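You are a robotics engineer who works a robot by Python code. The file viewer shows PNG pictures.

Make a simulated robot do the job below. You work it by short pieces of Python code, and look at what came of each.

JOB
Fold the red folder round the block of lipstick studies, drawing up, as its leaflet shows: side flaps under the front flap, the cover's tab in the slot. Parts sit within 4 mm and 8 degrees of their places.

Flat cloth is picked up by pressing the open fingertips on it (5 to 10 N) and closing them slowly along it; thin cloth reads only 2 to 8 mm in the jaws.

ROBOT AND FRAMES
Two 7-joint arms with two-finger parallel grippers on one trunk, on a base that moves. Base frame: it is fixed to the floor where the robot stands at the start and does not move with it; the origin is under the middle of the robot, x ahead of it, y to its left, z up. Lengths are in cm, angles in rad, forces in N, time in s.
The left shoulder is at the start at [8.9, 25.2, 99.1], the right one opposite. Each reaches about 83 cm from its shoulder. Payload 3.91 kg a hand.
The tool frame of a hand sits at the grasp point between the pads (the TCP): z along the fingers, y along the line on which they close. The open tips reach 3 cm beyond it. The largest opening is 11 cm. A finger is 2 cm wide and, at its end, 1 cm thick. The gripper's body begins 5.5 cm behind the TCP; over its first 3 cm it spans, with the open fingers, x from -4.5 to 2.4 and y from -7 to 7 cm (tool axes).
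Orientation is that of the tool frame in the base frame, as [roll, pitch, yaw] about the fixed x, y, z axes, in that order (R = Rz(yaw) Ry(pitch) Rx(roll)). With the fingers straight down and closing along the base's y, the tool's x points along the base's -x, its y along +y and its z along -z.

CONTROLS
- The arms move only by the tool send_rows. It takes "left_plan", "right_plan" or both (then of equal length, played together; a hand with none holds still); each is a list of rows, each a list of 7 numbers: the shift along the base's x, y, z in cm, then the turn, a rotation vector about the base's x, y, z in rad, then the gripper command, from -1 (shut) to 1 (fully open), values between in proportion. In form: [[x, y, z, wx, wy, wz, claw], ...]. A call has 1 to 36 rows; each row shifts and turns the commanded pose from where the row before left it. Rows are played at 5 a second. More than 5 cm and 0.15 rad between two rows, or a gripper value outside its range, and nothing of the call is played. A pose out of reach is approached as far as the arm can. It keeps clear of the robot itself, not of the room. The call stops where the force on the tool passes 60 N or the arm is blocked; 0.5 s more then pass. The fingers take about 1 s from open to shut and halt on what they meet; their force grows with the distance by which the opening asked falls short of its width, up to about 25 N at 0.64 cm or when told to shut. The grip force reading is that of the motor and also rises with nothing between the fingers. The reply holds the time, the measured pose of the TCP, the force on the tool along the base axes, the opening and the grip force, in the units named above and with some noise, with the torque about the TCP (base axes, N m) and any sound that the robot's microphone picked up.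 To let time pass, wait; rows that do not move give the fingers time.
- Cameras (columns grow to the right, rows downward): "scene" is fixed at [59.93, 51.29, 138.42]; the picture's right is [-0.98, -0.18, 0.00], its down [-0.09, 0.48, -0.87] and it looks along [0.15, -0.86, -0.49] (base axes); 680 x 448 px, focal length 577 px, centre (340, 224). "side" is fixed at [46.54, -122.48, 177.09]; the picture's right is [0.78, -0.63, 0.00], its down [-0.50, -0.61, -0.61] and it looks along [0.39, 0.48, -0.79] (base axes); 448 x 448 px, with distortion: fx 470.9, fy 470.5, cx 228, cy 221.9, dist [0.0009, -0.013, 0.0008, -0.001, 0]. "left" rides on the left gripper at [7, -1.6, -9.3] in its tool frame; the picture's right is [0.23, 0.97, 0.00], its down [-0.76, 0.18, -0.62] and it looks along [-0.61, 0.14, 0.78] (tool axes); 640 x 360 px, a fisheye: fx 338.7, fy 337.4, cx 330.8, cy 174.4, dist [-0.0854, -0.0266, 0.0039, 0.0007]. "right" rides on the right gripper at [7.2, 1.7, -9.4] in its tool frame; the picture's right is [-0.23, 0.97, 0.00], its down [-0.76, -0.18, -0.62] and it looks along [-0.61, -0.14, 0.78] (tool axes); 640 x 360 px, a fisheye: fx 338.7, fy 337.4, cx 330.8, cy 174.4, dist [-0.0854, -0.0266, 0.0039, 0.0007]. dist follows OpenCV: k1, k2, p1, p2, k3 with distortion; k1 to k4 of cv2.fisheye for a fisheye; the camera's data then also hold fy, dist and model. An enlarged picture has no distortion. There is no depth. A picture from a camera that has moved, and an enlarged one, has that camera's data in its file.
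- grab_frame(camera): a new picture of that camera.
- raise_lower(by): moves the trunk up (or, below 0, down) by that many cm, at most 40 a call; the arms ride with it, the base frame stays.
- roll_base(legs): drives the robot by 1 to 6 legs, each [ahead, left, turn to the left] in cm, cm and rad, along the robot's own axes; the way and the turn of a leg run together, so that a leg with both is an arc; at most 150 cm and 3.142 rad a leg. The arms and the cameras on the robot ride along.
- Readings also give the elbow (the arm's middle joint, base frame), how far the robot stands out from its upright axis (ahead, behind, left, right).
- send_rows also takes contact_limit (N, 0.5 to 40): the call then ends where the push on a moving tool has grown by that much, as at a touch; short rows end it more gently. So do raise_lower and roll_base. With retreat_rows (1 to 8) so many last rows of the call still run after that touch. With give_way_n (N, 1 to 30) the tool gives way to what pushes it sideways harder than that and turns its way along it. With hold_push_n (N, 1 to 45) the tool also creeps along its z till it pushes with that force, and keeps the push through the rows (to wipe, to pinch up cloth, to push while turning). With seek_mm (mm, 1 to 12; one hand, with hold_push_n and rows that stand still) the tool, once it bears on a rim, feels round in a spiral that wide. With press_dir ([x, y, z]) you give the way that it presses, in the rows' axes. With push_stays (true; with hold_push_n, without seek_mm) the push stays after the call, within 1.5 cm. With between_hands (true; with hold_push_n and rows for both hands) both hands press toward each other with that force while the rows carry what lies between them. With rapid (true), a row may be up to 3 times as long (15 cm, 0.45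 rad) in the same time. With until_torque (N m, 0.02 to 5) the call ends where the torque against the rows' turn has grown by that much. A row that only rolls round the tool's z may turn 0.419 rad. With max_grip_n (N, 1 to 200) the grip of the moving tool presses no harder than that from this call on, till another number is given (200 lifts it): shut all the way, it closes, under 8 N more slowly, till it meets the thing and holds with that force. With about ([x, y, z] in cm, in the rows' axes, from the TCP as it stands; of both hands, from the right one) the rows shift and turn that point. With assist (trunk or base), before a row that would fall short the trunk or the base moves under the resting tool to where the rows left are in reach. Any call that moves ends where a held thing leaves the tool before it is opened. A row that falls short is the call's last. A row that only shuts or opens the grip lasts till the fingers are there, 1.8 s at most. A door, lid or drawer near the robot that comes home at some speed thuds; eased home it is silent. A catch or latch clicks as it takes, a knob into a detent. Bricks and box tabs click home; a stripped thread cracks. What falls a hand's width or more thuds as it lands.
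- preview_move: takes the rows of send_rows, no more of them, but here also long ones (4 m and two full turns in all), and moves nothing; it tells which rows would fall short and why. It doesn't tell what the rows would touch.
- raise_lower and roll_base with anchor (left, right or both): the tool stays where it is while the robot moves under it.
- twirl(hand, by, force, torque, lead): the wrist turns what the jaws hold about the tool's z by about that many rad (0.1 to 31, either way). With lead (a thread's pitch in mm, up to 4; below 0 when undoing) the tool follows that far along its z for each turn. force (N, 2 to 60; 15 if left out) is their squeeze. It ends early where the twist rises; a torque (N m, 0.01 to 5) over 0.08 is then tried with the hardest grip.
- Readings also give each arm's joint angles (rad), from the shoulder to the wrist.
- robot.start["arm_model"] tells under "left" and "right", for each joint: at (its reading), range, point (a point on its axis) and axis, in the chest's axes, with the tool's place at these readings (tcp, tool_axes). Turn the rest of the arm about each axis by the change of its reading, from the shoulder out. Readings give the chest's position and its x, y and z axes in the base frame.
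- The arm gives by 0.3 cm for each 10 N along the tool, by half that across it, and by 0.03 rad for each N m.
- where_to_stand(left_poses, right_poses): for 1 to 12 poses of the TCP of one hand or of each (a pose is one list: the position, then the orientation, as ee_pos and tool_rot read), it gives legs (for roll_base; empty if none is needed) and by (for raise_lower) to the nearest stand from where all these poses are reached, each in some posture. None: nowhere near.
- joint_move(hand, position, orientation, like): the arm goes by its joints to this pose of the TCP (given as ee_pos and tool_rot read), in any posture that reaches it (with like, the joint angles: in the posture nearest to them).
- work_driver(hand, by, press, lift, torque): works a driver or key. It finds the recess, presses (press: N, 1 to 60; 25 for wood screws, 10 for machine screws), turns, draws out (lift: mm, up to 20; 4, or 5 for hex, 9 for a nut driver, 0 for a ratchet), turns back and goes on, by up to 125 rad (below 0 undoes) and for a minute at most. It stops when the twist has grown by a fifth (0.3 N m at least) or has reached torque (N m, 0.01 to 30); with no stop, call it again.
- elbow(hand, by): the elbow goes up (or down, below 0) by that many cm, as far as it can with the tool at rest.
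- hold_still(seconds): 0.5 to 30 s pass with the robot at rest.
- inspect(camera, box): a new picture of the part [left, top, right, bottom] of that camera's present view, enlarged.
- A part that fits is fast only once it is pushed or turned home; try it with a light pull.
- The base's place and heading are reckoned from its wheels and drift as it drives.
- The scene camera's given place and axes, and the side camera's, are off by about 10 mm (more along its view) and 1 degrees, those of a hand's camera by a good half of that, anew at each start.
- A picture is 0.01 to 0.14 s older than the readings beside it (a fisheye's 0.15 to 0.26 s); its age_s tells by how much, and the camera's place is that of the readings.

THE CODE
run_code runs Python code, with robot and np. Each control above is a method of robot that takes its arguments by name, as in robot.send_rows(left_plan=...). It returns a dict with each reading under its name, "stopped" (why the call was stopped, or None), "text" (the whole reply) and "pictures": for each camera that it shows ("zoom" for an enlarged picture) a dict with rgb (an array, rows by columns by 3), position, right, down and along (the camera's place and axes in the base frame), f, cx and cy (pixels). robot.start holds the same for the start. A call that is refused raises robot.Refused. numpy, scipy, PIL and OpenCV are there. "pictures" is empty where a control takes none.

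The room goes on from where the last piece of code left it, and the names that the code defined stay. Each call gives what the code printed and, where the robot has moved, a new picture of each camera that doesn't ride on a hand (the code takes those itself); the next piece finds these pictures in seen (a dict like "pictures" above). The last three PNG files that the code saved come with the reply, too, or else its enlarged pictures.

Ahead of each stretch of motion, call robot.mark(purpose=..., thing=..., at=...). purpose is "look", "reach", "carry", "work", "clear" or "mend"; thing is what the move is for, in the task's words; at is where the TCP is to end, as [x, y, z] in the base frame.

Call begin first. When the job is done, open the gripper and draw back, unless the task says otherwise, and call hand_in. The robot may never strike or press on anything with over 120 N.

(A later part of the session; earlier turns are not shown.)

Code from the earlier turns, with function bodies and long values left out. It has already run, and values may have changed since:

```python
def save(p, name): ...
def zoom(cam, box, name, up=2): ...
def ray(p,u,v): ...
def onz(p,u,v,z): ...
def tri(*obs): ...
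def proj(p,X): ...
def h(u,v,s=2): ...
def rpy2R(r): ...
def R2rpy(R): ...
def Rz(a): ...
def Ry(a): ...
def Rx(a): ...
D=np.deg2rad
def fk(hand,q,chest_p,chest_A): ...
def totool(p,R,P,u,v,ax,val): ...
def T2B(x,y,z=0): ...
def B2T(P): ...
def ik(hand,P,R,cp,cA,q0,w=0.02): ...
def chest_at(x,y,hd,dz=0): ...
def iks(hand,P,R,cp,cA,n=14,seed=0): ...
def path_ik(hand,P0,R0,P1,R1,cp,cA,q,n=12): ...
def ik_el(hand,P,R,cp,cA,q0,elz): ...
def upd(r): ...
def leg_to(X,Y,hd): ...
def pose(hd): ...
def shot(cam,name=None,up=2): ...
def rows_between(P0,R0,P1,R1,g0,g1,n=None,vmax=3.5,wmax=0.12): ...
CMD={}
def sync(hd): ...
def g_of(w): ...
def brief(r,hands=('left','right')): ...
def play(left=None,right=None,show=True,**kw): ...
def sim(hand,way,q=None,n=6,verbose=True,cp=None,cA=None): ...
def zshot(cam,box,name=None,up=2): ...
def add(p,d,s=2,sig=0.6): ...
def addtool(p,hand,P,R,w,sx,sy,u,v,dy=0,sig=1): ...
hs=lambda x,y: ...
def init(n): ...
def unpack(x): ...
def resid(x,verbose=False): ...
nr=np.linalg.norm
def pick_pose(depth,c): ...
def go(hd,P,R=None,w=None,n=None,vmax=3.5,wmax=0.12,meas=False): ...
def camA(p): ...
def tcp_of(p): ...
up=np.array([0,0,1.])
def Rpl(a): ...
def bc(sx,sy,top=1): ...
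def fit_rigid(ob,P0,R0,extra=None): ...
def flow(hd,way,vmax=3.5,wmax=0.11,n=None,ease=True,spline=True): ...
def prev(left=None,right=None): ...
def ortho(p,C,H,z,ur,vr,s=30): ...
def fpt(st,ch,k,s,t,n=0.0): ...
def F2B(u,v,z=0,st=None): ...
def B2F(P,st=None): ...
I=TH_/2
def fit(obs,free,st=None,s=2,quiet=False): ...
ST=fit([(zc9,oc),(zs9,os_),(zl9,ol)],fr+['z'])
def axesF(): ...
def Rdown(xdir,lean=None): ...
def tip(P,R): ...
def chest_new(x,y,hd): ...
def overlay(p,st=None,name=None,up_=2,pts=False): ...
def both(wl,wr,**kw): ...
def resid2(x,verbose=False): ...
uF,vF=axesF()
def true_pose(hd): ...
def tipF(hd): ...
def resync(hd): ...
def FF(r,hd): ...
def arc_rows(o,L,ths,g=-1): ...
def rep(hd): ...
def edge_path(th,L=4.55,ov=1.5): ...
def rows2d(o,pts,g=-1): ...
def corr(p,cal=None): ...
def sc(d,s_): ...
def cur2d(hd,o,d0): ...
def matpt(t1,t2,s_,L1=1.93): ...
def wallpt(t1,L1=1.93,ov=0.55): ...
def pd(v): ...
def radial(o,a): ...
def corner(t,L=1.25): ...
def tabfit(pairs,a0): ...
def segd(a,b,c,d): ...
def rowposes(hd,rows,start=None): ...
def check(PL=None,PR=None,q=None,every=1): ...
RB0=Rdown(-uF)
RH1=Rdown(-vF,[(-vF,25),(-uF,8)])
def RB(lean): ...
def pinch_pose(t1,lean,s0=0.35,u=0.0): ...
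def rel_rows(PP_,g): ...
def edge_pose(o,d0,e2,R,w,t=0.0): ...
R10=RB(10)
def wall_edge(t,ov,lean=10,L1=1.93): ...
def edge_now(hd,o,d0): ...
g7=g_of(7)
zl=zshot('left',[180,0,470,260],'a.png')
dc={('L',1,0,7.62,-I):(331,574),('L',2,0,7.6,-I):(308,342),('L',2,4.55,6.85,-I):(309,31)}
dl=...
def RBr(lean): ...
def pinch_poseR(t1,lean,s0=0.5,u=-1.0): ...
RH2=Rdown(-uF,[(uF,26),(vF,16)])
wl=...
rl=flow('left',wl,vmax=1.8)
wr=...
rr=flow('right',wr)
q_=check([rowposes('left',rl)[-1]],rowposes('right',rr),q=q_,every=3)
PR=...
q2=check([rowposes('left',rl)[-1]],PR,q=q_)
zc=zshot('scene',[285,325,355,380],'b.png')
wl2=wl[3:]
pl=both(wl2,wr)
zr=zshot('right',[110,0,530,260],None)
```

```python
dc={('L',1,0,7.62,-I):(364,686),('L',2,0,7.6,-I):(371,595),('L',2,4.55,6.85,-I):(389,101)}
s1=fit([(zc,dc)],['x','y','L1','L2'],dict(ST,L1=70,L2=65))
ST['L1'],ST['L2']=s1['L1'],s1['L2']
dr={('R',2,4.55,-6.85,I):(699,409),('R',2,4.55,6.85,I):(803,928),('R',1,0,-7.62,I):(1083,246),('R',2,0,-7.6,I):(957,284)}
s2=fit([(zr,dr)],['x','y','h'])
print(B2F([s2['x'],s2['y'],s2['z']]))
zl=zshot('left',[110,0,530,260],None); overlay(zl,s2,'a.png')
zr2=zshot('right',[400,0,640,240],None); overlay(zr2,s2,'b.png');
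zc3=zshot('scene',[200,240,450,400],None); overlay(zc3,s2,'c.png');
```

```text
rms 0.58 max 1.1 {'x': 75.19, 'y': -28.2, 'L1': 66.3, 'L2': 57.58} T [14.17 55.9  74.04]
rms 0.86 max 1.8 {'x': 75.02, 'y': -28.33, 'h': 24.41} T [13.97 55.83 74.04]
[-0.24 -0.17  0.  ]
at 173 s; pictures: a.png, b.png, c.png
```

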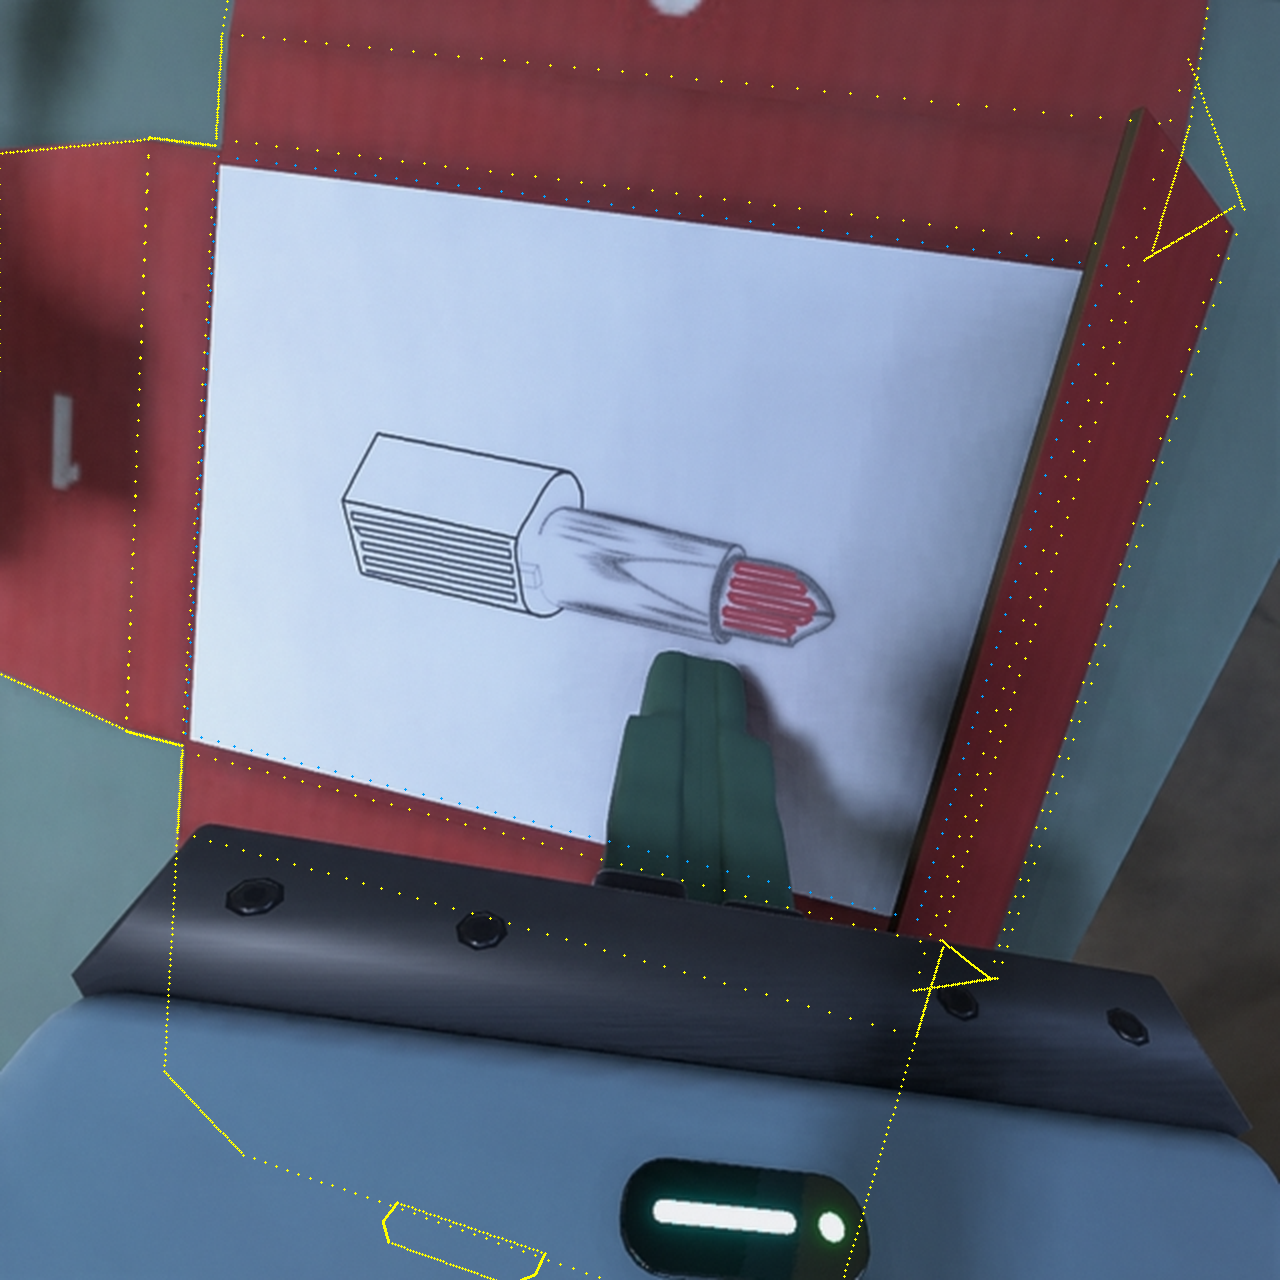

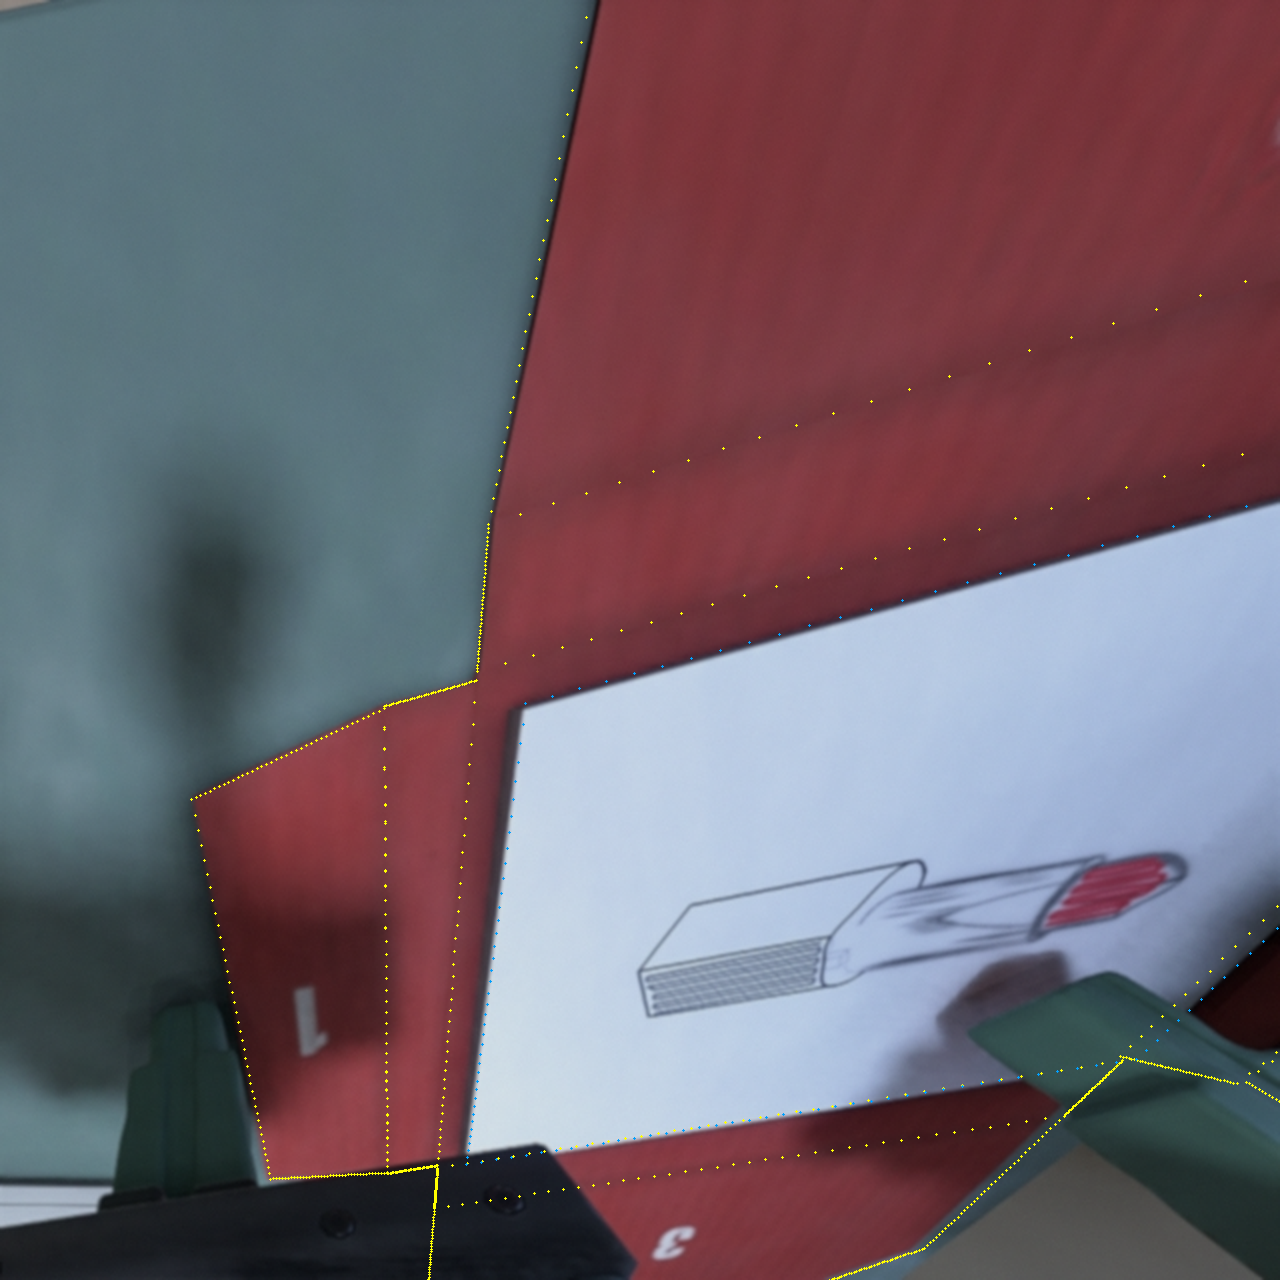

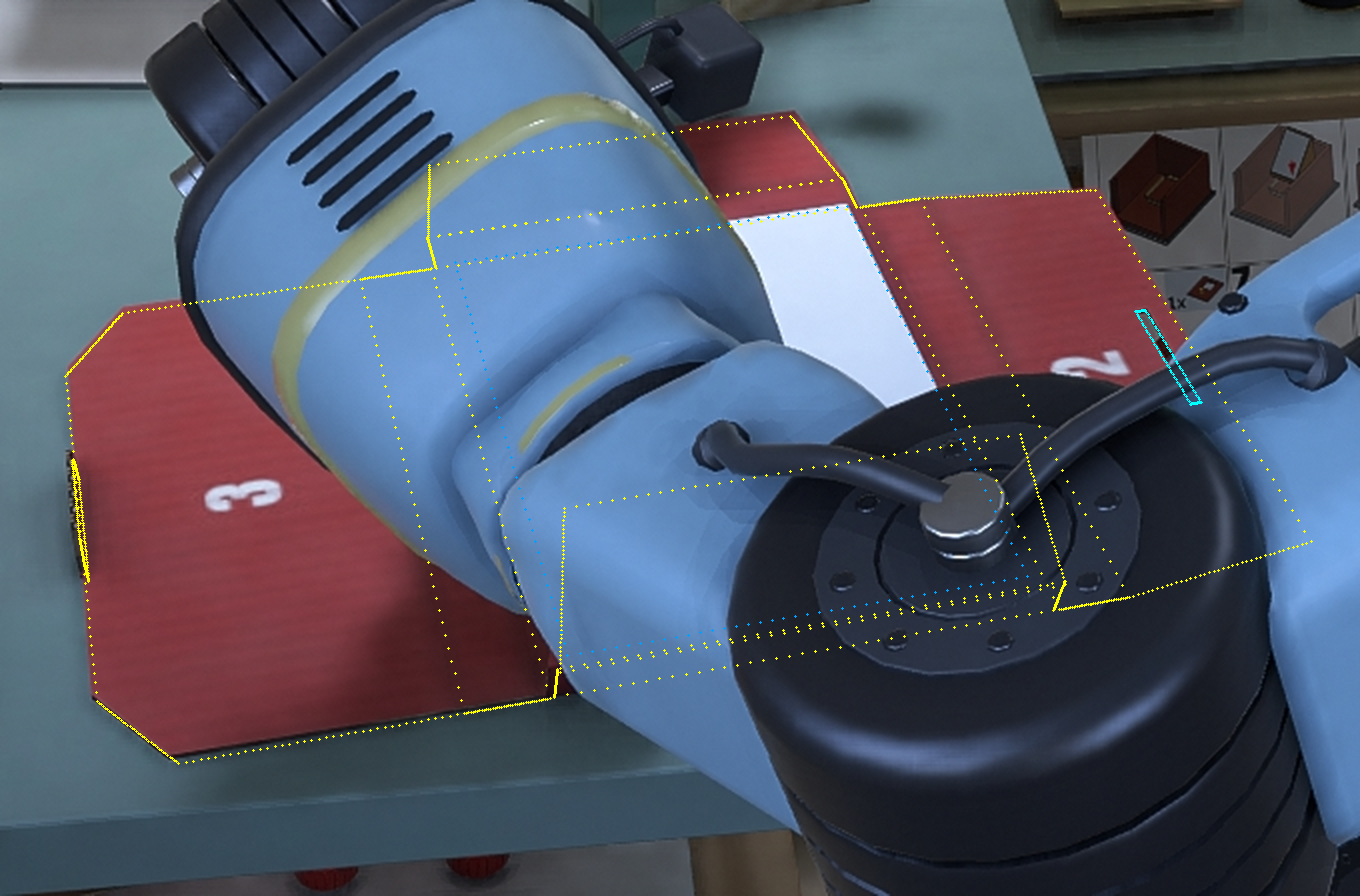

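```python
dl={('L',2,4.55,-6.85,I):(1131,112),('L',2,4.55,-6.85,-I):(1145,108),('L',2,0,-7.58,-I):(1234,230),('R',1,0,-7.62,I):(219,149),('R',1,0,7.62,I):(183,746),('R',2,0,-7.6,I):(151,139),('R',2,0,7.6,I):(128,732),('K',0,-1,-1,1):(220,165),('K',0,1,-1,1):(190,739)}
s3=fit([(zl,dl)],['x','y','h','L1','L2','bu','bv','bh'],dict(s2,L1=66,L2=66))
dr2={('R',2,4.55,-6.85,I):(191,799),('R',2,4.55,6.85,I):(268,1179),('R',1,0,-7.62,I):(477,682),('R',2,0,-7.6,I):(385,708),('K',0,-1,-1,1):(523,709)}
s4=fit([(zr2,dr2)],['x','y','h','bu','bv'],s2)
ST.update(x=s2['x'],y=s2['y'],h=D(24.3),L1=s3['L1'],L2=s3['L2']); 
```

```text
rms 1.44 max 4.5 {'x': 75.22, 'y': -28.22, 'h': 23.65, 'L1': 66.05, 'L2': 64.39, 'bu': -0.11, 'bv': 0.02, 'bh': 1.09} T [14.19 55.87 74.04]
rms 0.15 max 0.3 {'x': 75.15, 'y': -28.32, 'h': 23.99, 'bu': 0.06, 'bv': -0.12} T [14.09 55.8  74.04]
at 173 s; pictures: none, as the robot has not moved
```

```python
uF,vF=axesF(); RB0=Rdown(-uF)
robot.mark(purpose='work',thing='hold the block and folder down',at=pd(tip(F2B(2.8,3.8,1.4),RH2)))
r=play(left=[[0,0,-0.25,0,0,0,-1]]+[[0,0,0,0,0,0,-1]]*5,hold_push_n=22,press_dir=[0,0,-1],push_stays=True)
robot.mark(purpose='reach',thing='right side flap of the folder',at=pd(F2B(-0.7,-18.5,2.9)))
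r=play(right=[[0,0,-0.25,0,0,0,-1],[0,0,-0.2,0,0,0,-1],[0,0,-0.15,0,0,0,-1],[0,0,-0.15,0,0,0,-1],[0,0,-0.15,0,0,0,-1]],contact_limit=2.5)
print(FF(r,'right'),tipF('right'),cur2d('right',-vF,12.93))
```

```text
t 174.1 stopped=None
 left P[ 76.99 -22.5   78.06] T[17.56 60.82 78.06] rpy[-2.827, -0.446, -2.855] F[-2.5, 2.0, 20.1] tq[0.05, 0.23, 0.02] w0.00 gf17.7
    q[ 1.8   0.44 -1.53  1.68  1.8  -1.38  1.2 ] elbowT[12.07 94.41 96.77] 
left joints allow a turn about the tool's z of: [4.189, -2.443] chest [43.71, -37.04, 107.96]
t 175.7 stopped=stopped in row 5 (right hand): the force on the tool changed by as much as was asked; the commanded pose now lies on the row's line, as far along as the tool got
 right P[ 82.04 -45.88  77.13] T[15.55 36.99 77.13] rpy[3.141, -0.006, -2.718] F[0.2, 0.1, 2.0] tq[-0.02, 0.02, -0.03] w0.01 gf19.6
    q[ 1.62  0.9  -1.37  2.22  1.21 -1.59  1.19] elbowT[ 5.48  7.96 96.42] 
right joints allow a turn about the tool's z of: [1.92, -4.189]
stopped in row 5 (right hand): the force on the tool changed by as much as was asked; the commanded pose now lies on the row's line, as far along as the tool got chest [43.71, -37.03, 107.96]
[0.22 0.01 2.  ] [ -0.94 -18.92  -0.03] [4.97 0.03]
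at 176 s; pictures: scene, side
```

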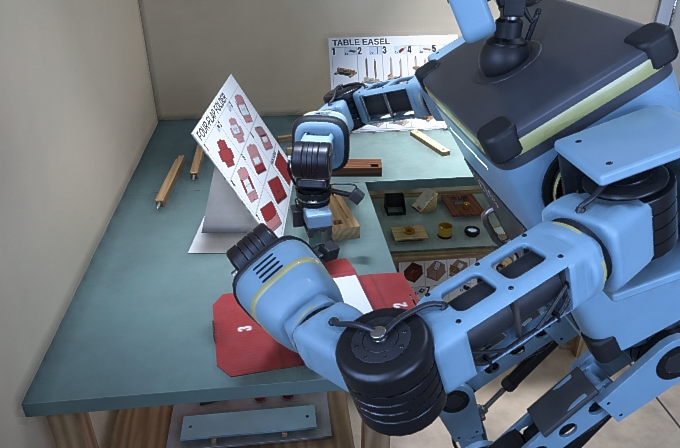

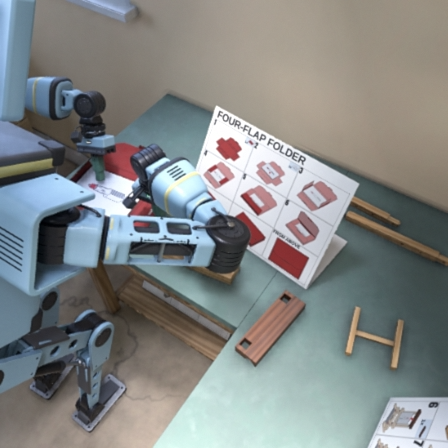

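```python
oR=-vF
rows=[list(vF*0.2)+[0,0,0,-1],list(vF*0.2)+[0,0,0,-1]]+[[0,0,0,0,0,0,-1]]*4
r=play(right=rows,hold_push_n=5,press_dir=pd(vF))
print(FF(r,'right'),cur2d('right',oR,12.93))
zr=zshot('right',[290,90,390,190],'a.png',up=1.5)
```

```text
t 177.1 stopped=None
 right P[ 81.82 -45.5   76.93] T[15.45 37.42 76.93] rpy[-3.138, -0.007, -2.718] F[0.6, -3.7, 2.2] tq[-0.11, -0.03, 0.01] w0.01 gf20.0
    q[ 1.62  0.89 -1.37  2.22  1.21 -1.61  1.2 ] elbowT[ 5.58  8.18 96.31] 
right joints allow a turn about the tool's z of: [1.92, -4.189] chest [43.7, -37.07, 107.97]
[-0.98 -3.62  2.2 ] [ 4.58 -0.09]
at 177 s; pictures: scene, side, a.png
```

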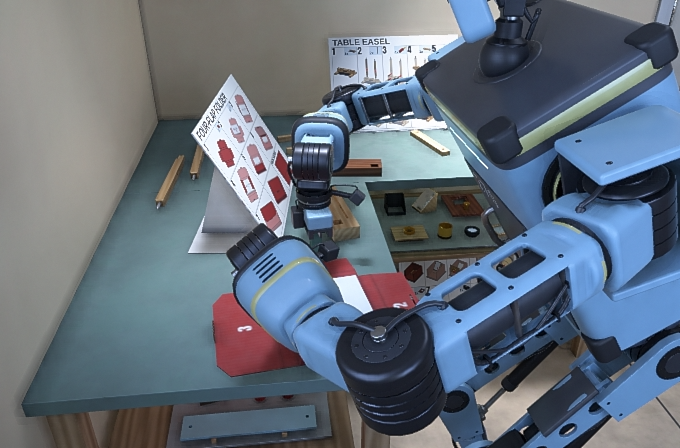

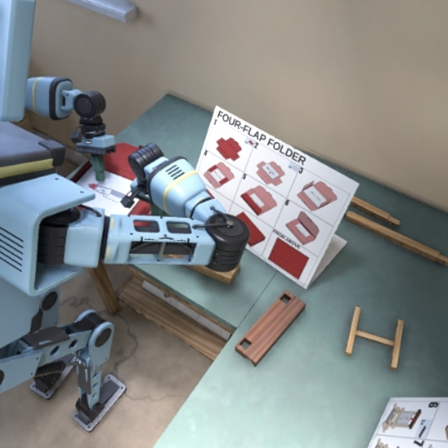

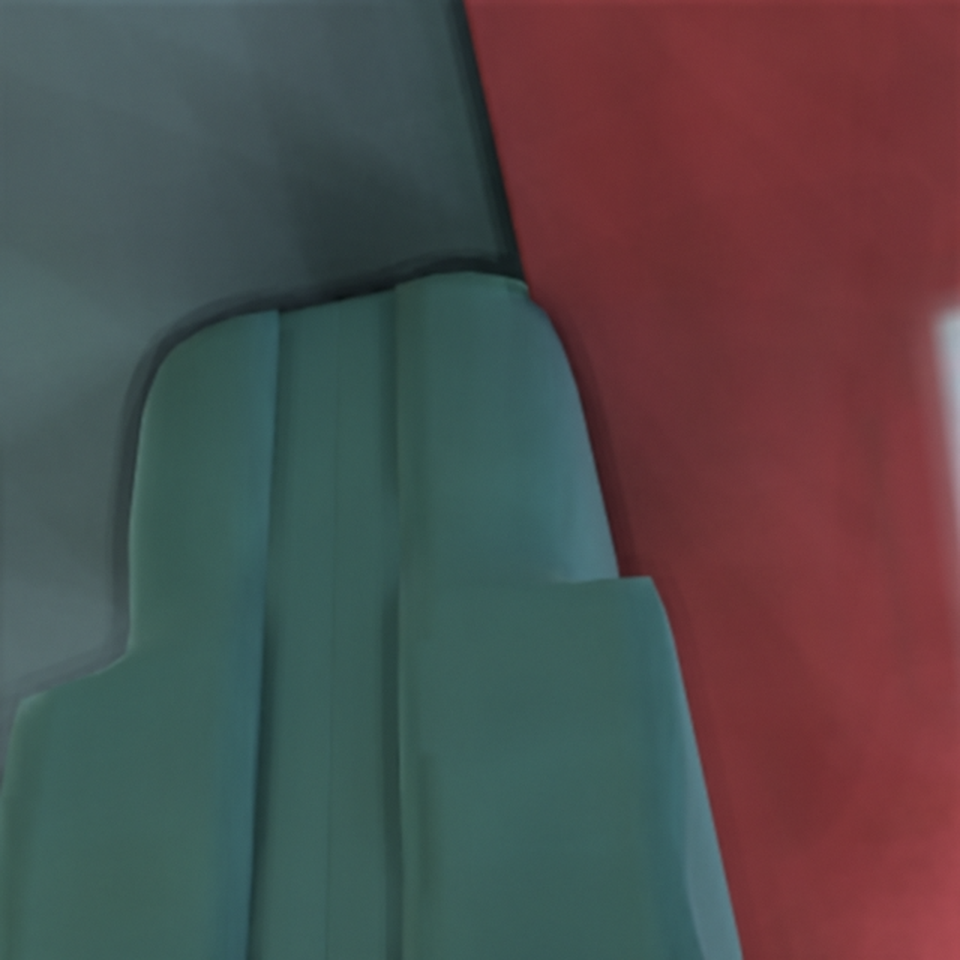

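```python
robot.mark(purpose='work',thing='right side flap of the folder',at=pd(F2B(-0.9,-14.1,7.5)))
rows=[[0,0,0,0,0,0,-1]]*3+arc_rows(oR,4.55,[0,2,6,12,20,30,42])
r=play(right=rows,hold_push_n=5,press_dir=radial(oR,18))
c=cur2d('right',oR,12.93); print(FF(r,'right'),c,nr(c),np.rad2deg(np.arctan2(c[1],c[0])))
zr=zshot('right',[230,0,530,260],None); overlay(zr,dict(ST,R2=42),'a.png');
```

```text
t 179.3 stopped=None
 right P[ 81.39 -44.63  80.14] T[15.29 38.38 80.14] rpy[-3.134, -0.005, -2.721] F[2.0, -5.6, 2.4] tq[-0.11, -0.06, -0.07] w0.01 gf19.7
    q[ 1.67  0.85 -1.33  2.25  1.28 -1.68  1.25] elbowT[ 6.84  9.09 97.28] 
right joints allow a turn about the tool's z of: [1.745, -4.189] chest [43.71, -37.06, 107.97]
[-0.48 -5.93  2.4 ] [3.55 3.04] 4.675728467620048 40.5986279354411
at 179 s; pictures: scene, side, a.png
```

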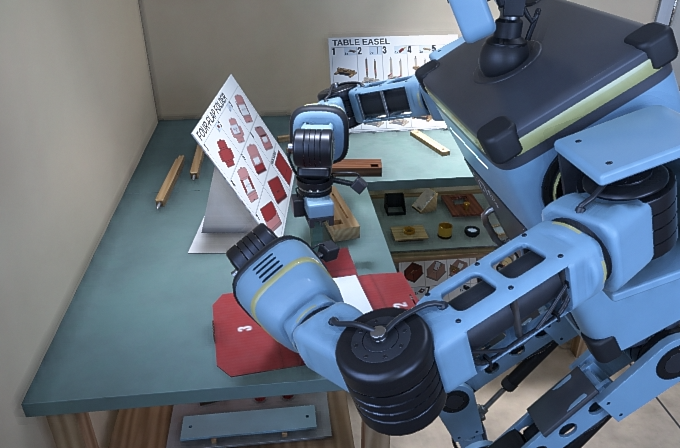

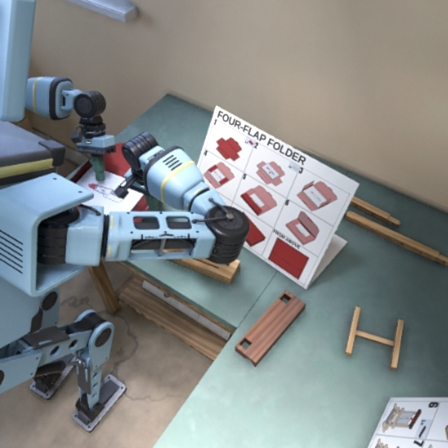

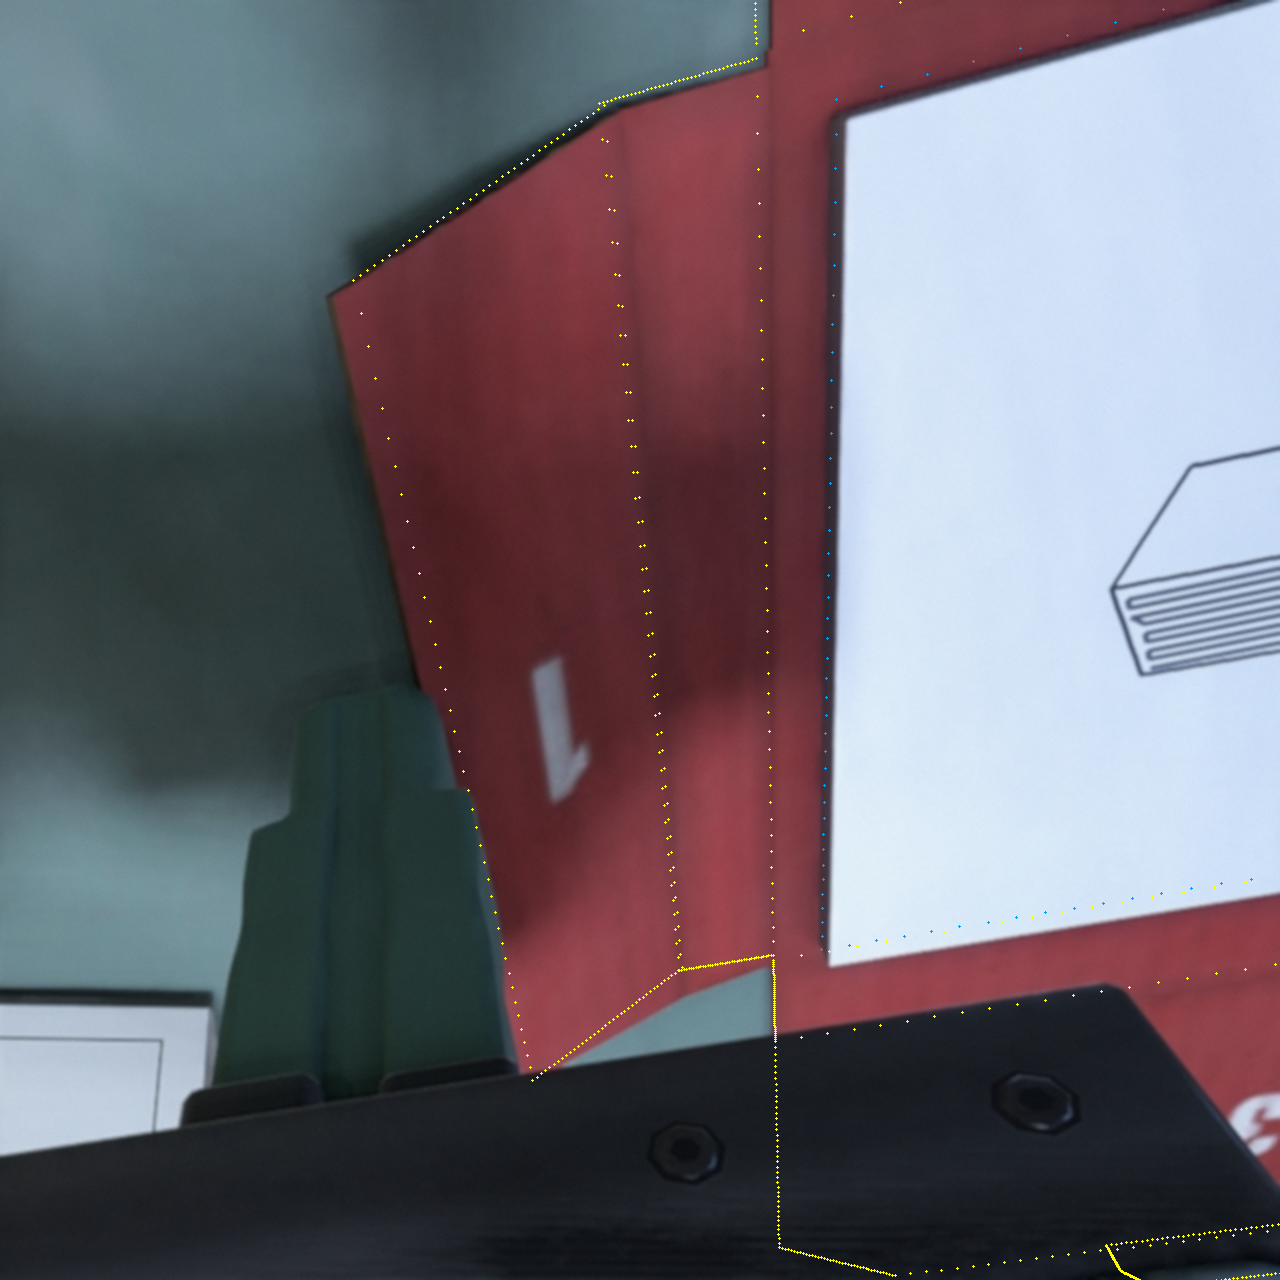

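```python
dr={('R',2,4.55,-6.85,I):(331,296),('R',1,0,-7.62,I):(766,68),('R',2,0,-7.6,I):(620,109),('R',2,0,7.6,I):(686,996),('R',1,0,7.62,I):(772,968),('K',0,-1,-1,1):(847,119),('K',0,1,-1,1):(829,965)}
s2=fit([(zr,dr)],['x','y','h','R1','R2','bu','bv','bh'],dict(ST,R1=15,R2=25)); print(B2F([s2['x'],s2['y'],s2['z']]))
zl=zshot('left',[110,0,330,220],None); overlay(zl,s2,'a.png');
```

```text
rms 1.97 max 4.4 {'x': 75.23, 'y': -28.24, 'h': 23.78, 'R1': 15.99, 'R2': 17.9, 'bu': 0.01, 'bv': 0.06, 'bh': 0.56} T [14.2  55.85 74.04]
[ 0.23 -0.01  0.  ]
at 179 s; pictures: a.png
```

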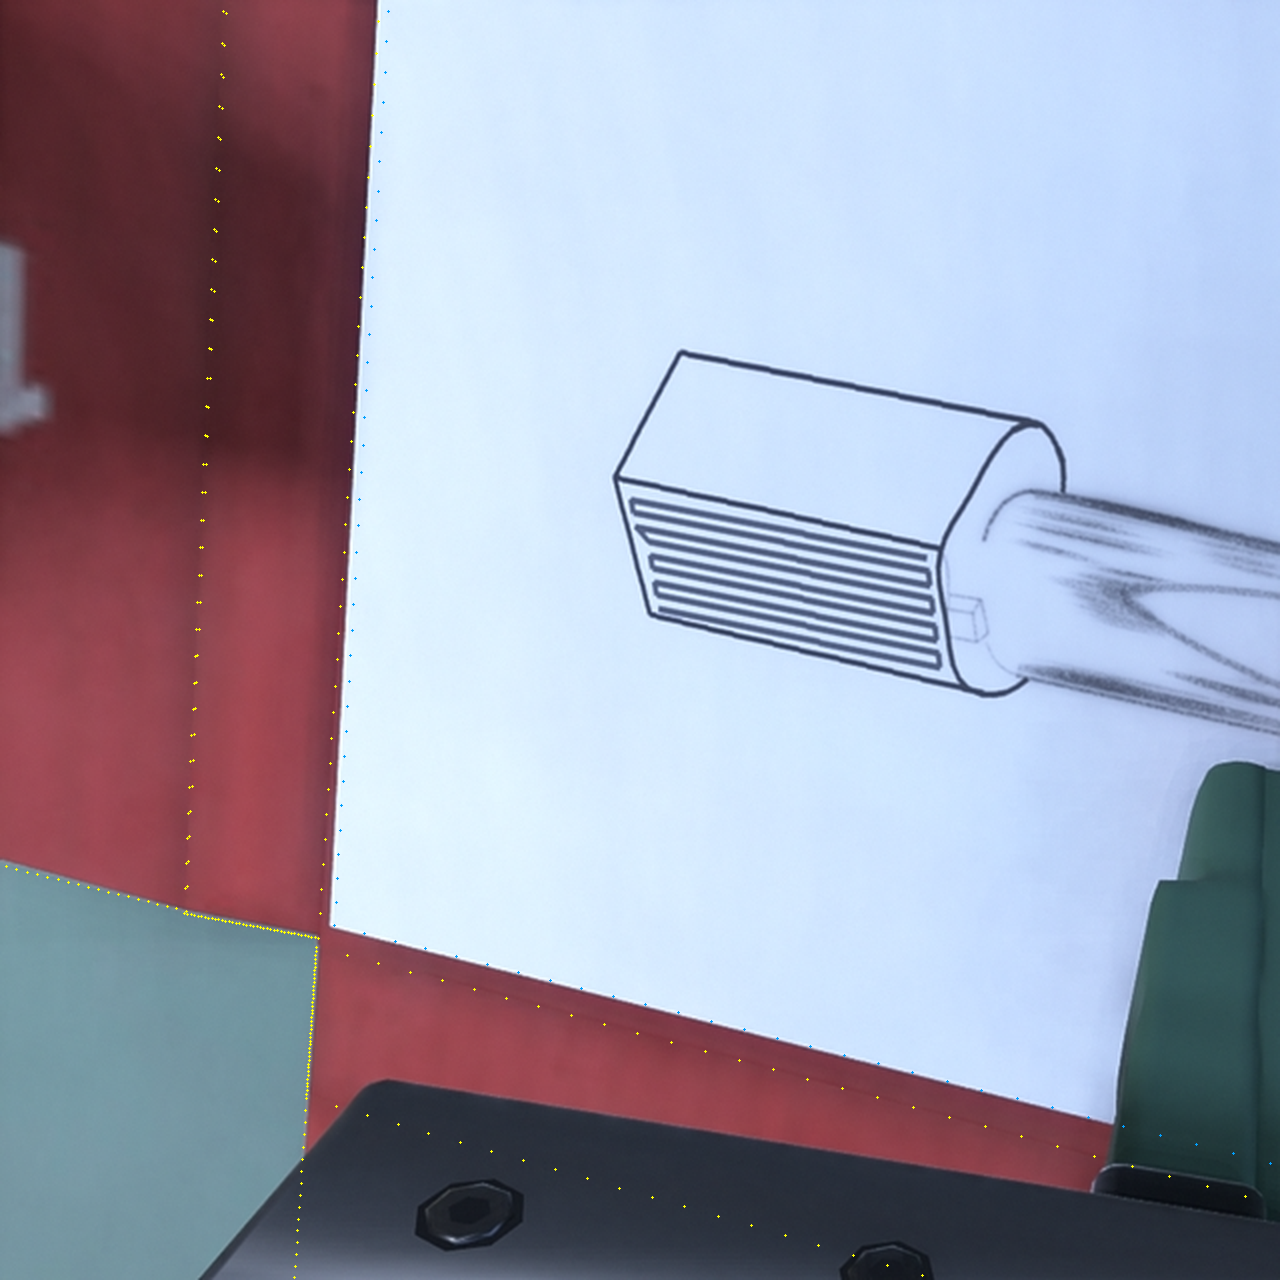

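```python
ST.update(x=75.17,y=-28.27,h=D(24.0),bu=0,bv=0,bh=0.6); uF,vF=axesF(); oR=-vF; RB0=Rdown(-uF)
robot.mark(purpose='work',thing='right side flap of the folder',at=pd(F2B(-0.9,-9.7,4.7)))
r=play(right=arc_rows(oR,4.55,[41,48,58,70,84]),hold_push_n=4.5,press_dir=radial(oR,62),show=False)
c=cur2d('right',oR,12.93); print(FF(r,'right'),c,nr(c),np.rad2deg(np.arctan2(c[1],c[0])))
zr=zshot('right',[230,0,530,260],None); overlay(zr,dict(ST,R2=84),'a.png');
```

```text
[ 0.95 -1.3   1.4 ] [0.2  4.63] 4.634341935513134 87.56795618976221
at 181 s; pictures: scene, side, a.png
```

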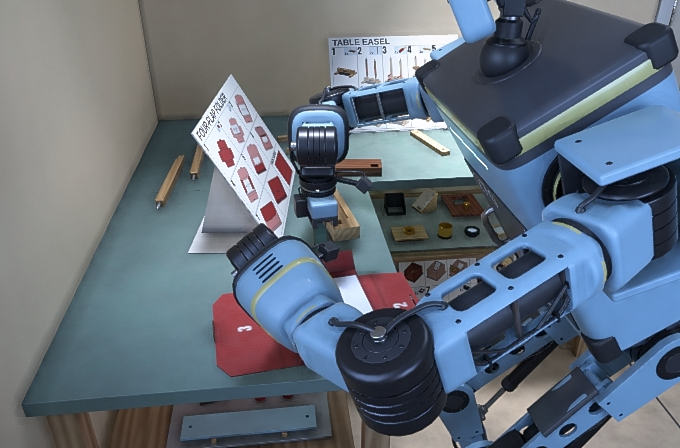

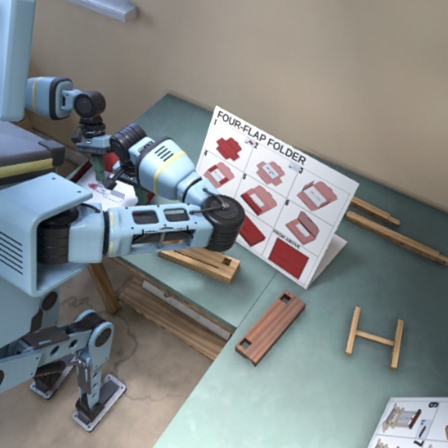

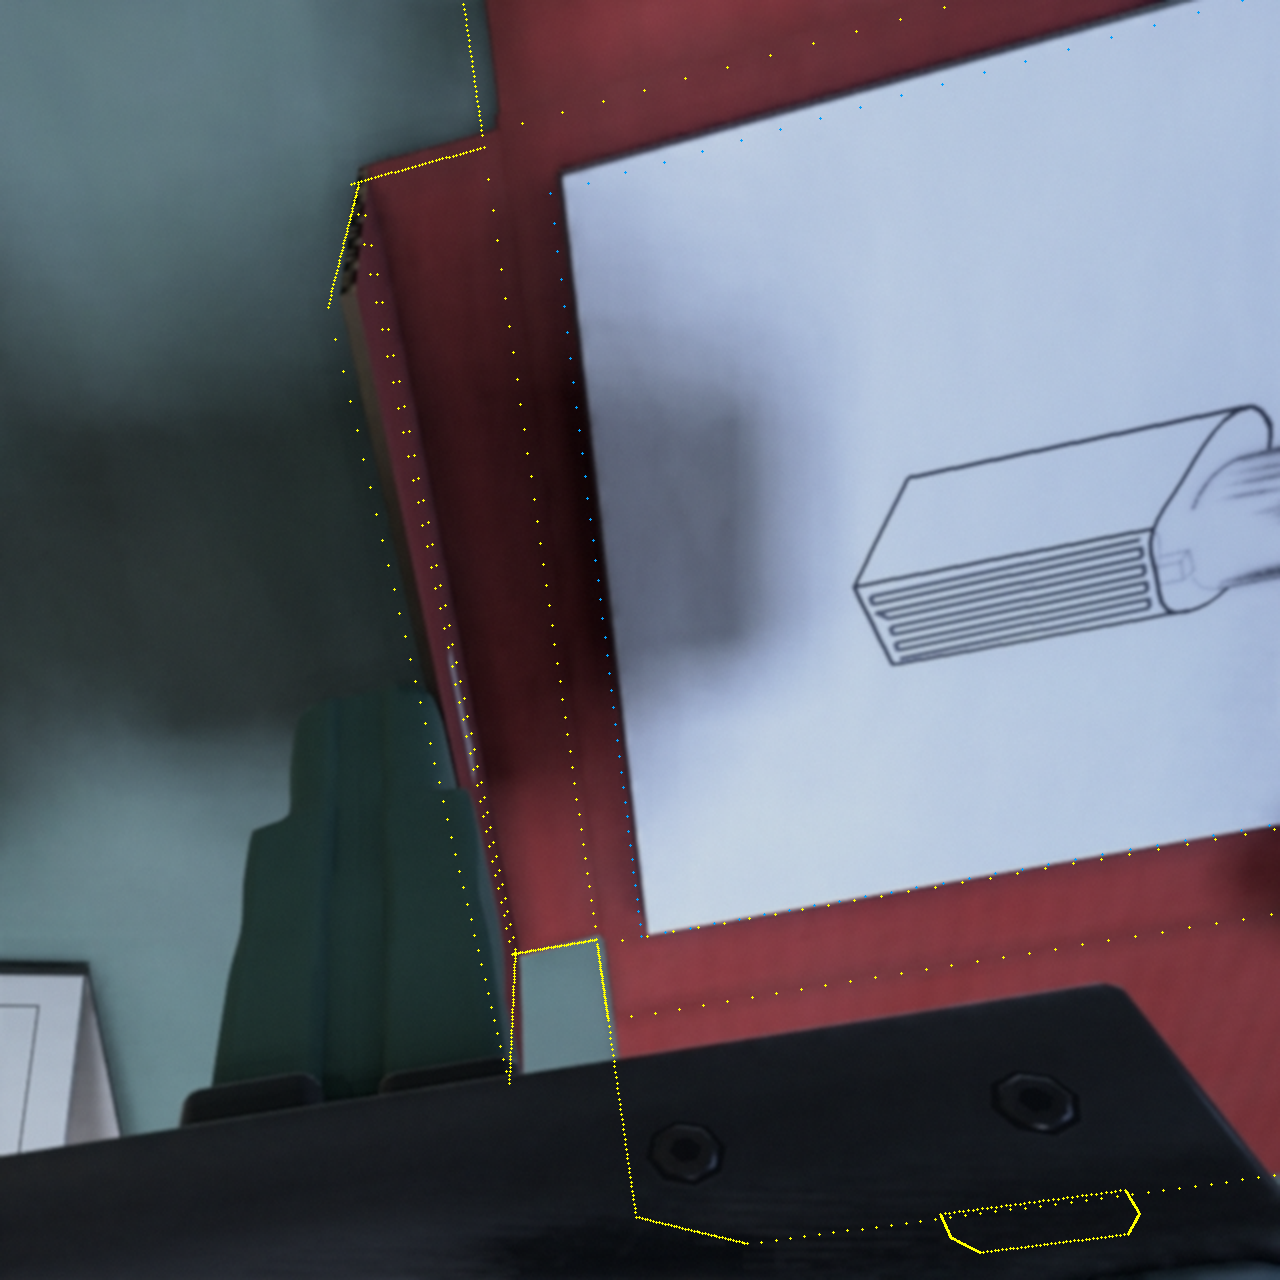

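```python
r=play(right=[[0,0,0,0,0,0,-1]]+arc_rows(oR,4.55,[85,92,103,115,126,136]),hold_push_n=4,press_dir=radial(oR,105),show=False)
c=cur2d('right',oR,12.93); print(FF(r,'right'),c,nr(c),np.rad2deg(np.arctan2(c[1],c[0])))
a=np.rad2deg(np.arctan2(c[1],c[0]))
zr=zshot('right',[230,0,530,260],None); overlay(zr,dict(ST,R2=a),'a.png');
```

```text
[ 1.17 -1.07  0.4 ] [-3.27  2.64] 4.206516000246269 141.110398086365
at 182 s; pictures: scene, side, a.png
```

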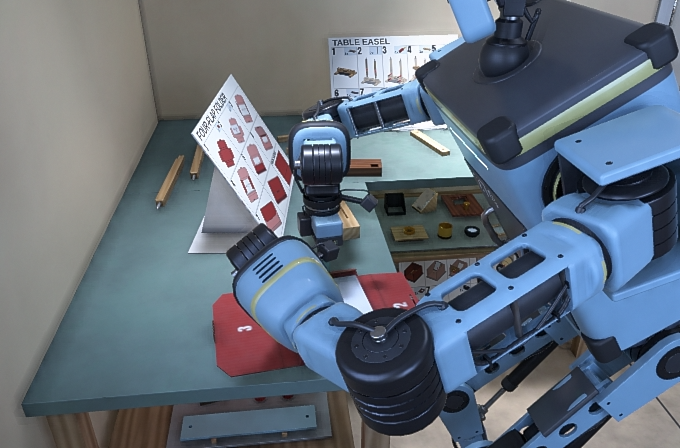

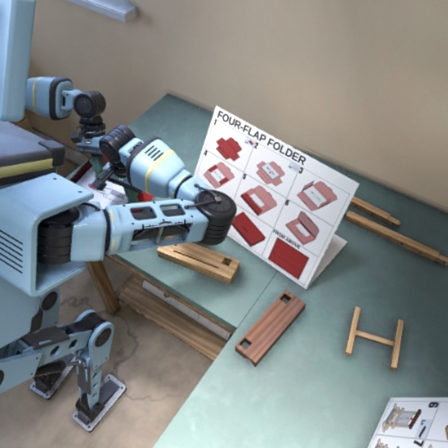

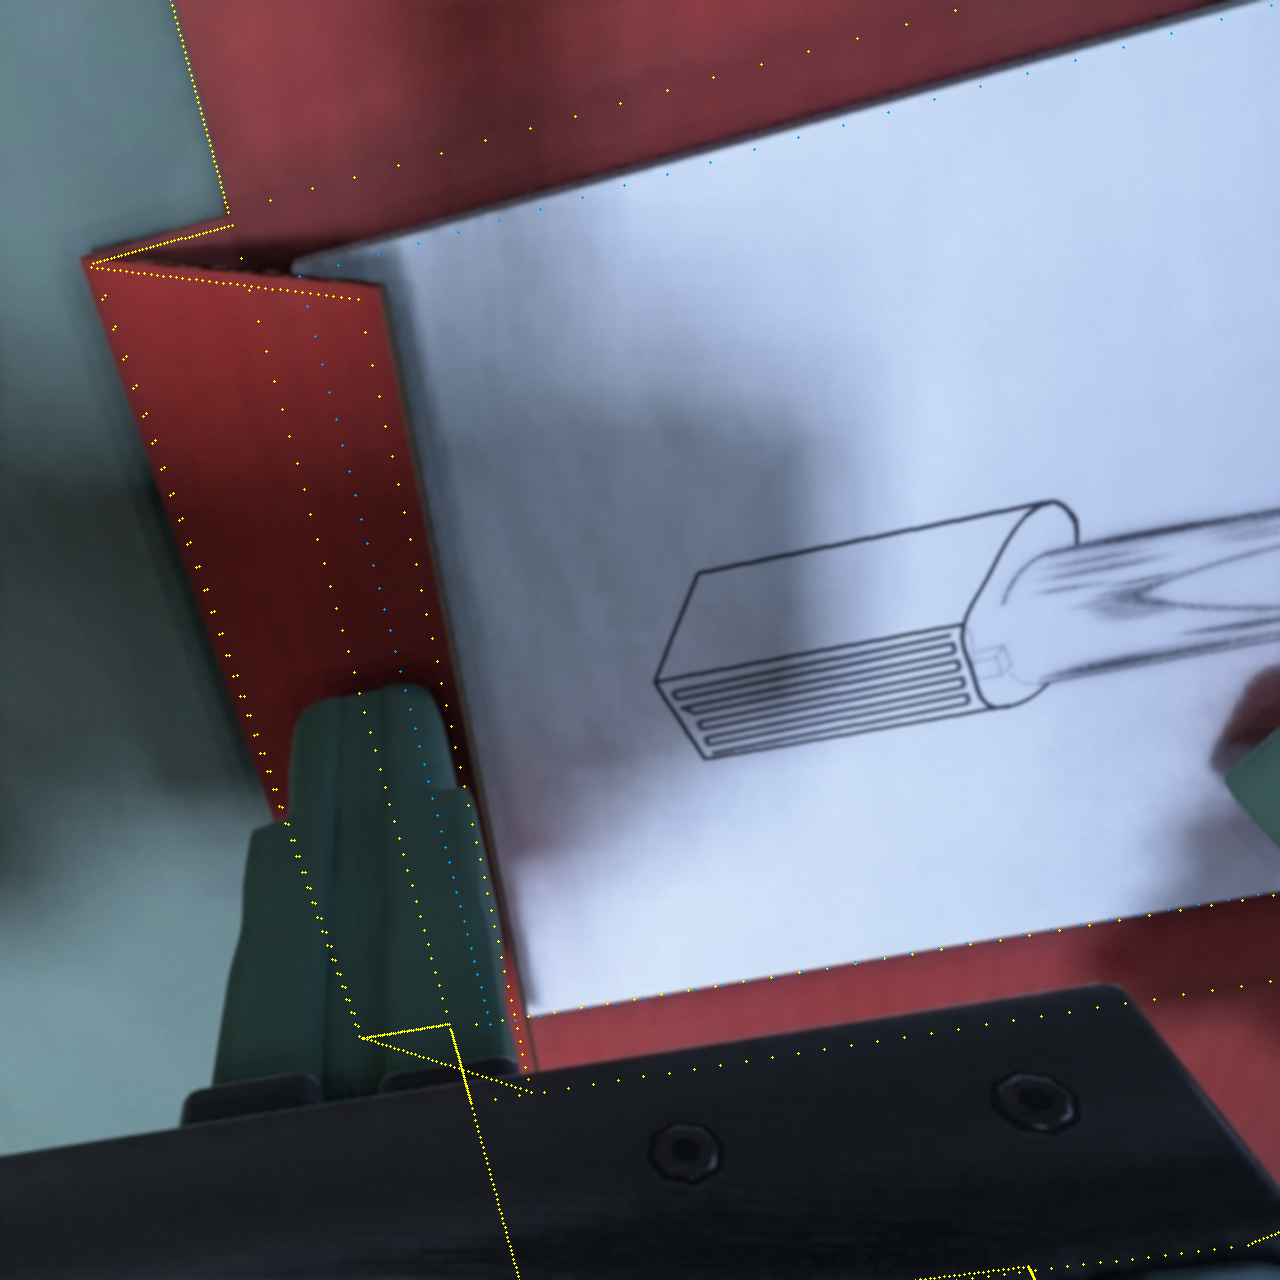

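```python
r=play(right=arc_rows(oR,4.2,[141,148,154,158,161]),contact_limit=4,show=False)
c=cur2d('right',oR,12.93); print(r['stopped'],FF(r,'right'),c,nr(c),np.rad2deg(np.arctan2(c[1],c[0])))
zr0=zshot('right',[230,0,530,260],'a.png')
resync('right')
def ctip(e2,d0=12.93,u=-0.9): return tip(F2B(u,-(d0+e2[0]+1.0),e2[1]),RB0)
way=[(ctip(4.25*np.array([np.cos(D(a)),np.sin(D(a))])),RB0,0) for a in(140,115,90)]+[(ctip((0.6,5.1)),RB0,0),(tip(F2B(-0.9,-13.5,5.5),RB0),RB0,3.0)]
robot.mark(purpose='reach',thing='right side flap of the folder',at=pd(way[-1][0]))
r=play(right=flow('right',way,vmax=1.4))
rep('right')
zr=zshot('right',[230,0,530,260],'b.png')
```

```text
None [-1.07 -0.18  1.3 ] [-3.99  1.4 ] 4.228027035443807 160.62973831005155
t 186.0 stopped=None
 right P[ 80.02 -40.84  82.54] T[15.09 42.4  82.54] rpy[3.137, 0.0, -2.726] F[-0.3, 0.0, 0.7] tq[0.0, -0.02, -0.01] w3.01 gf0.0
    q[ 1.7   0.73 -1.29  2.24  1.31 -1.75  1.36] elbowT[ 9.6  12.3  96.47] 
right joints allow a turn about the tool's z of: [1.745, -4.363] chest [43.71, -37.03, 107.96]
right F [-0.17 -0.14  0.1 ] tq [-0.02 -0.04 -0.01] tip [ -0.69 -13.59   5.51] rep [ -0.7  -13.45   5.48] | other F [-3.15  3.26 22.2 ]
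at 187 s; pictures: scene, side, a.png, b.png
```

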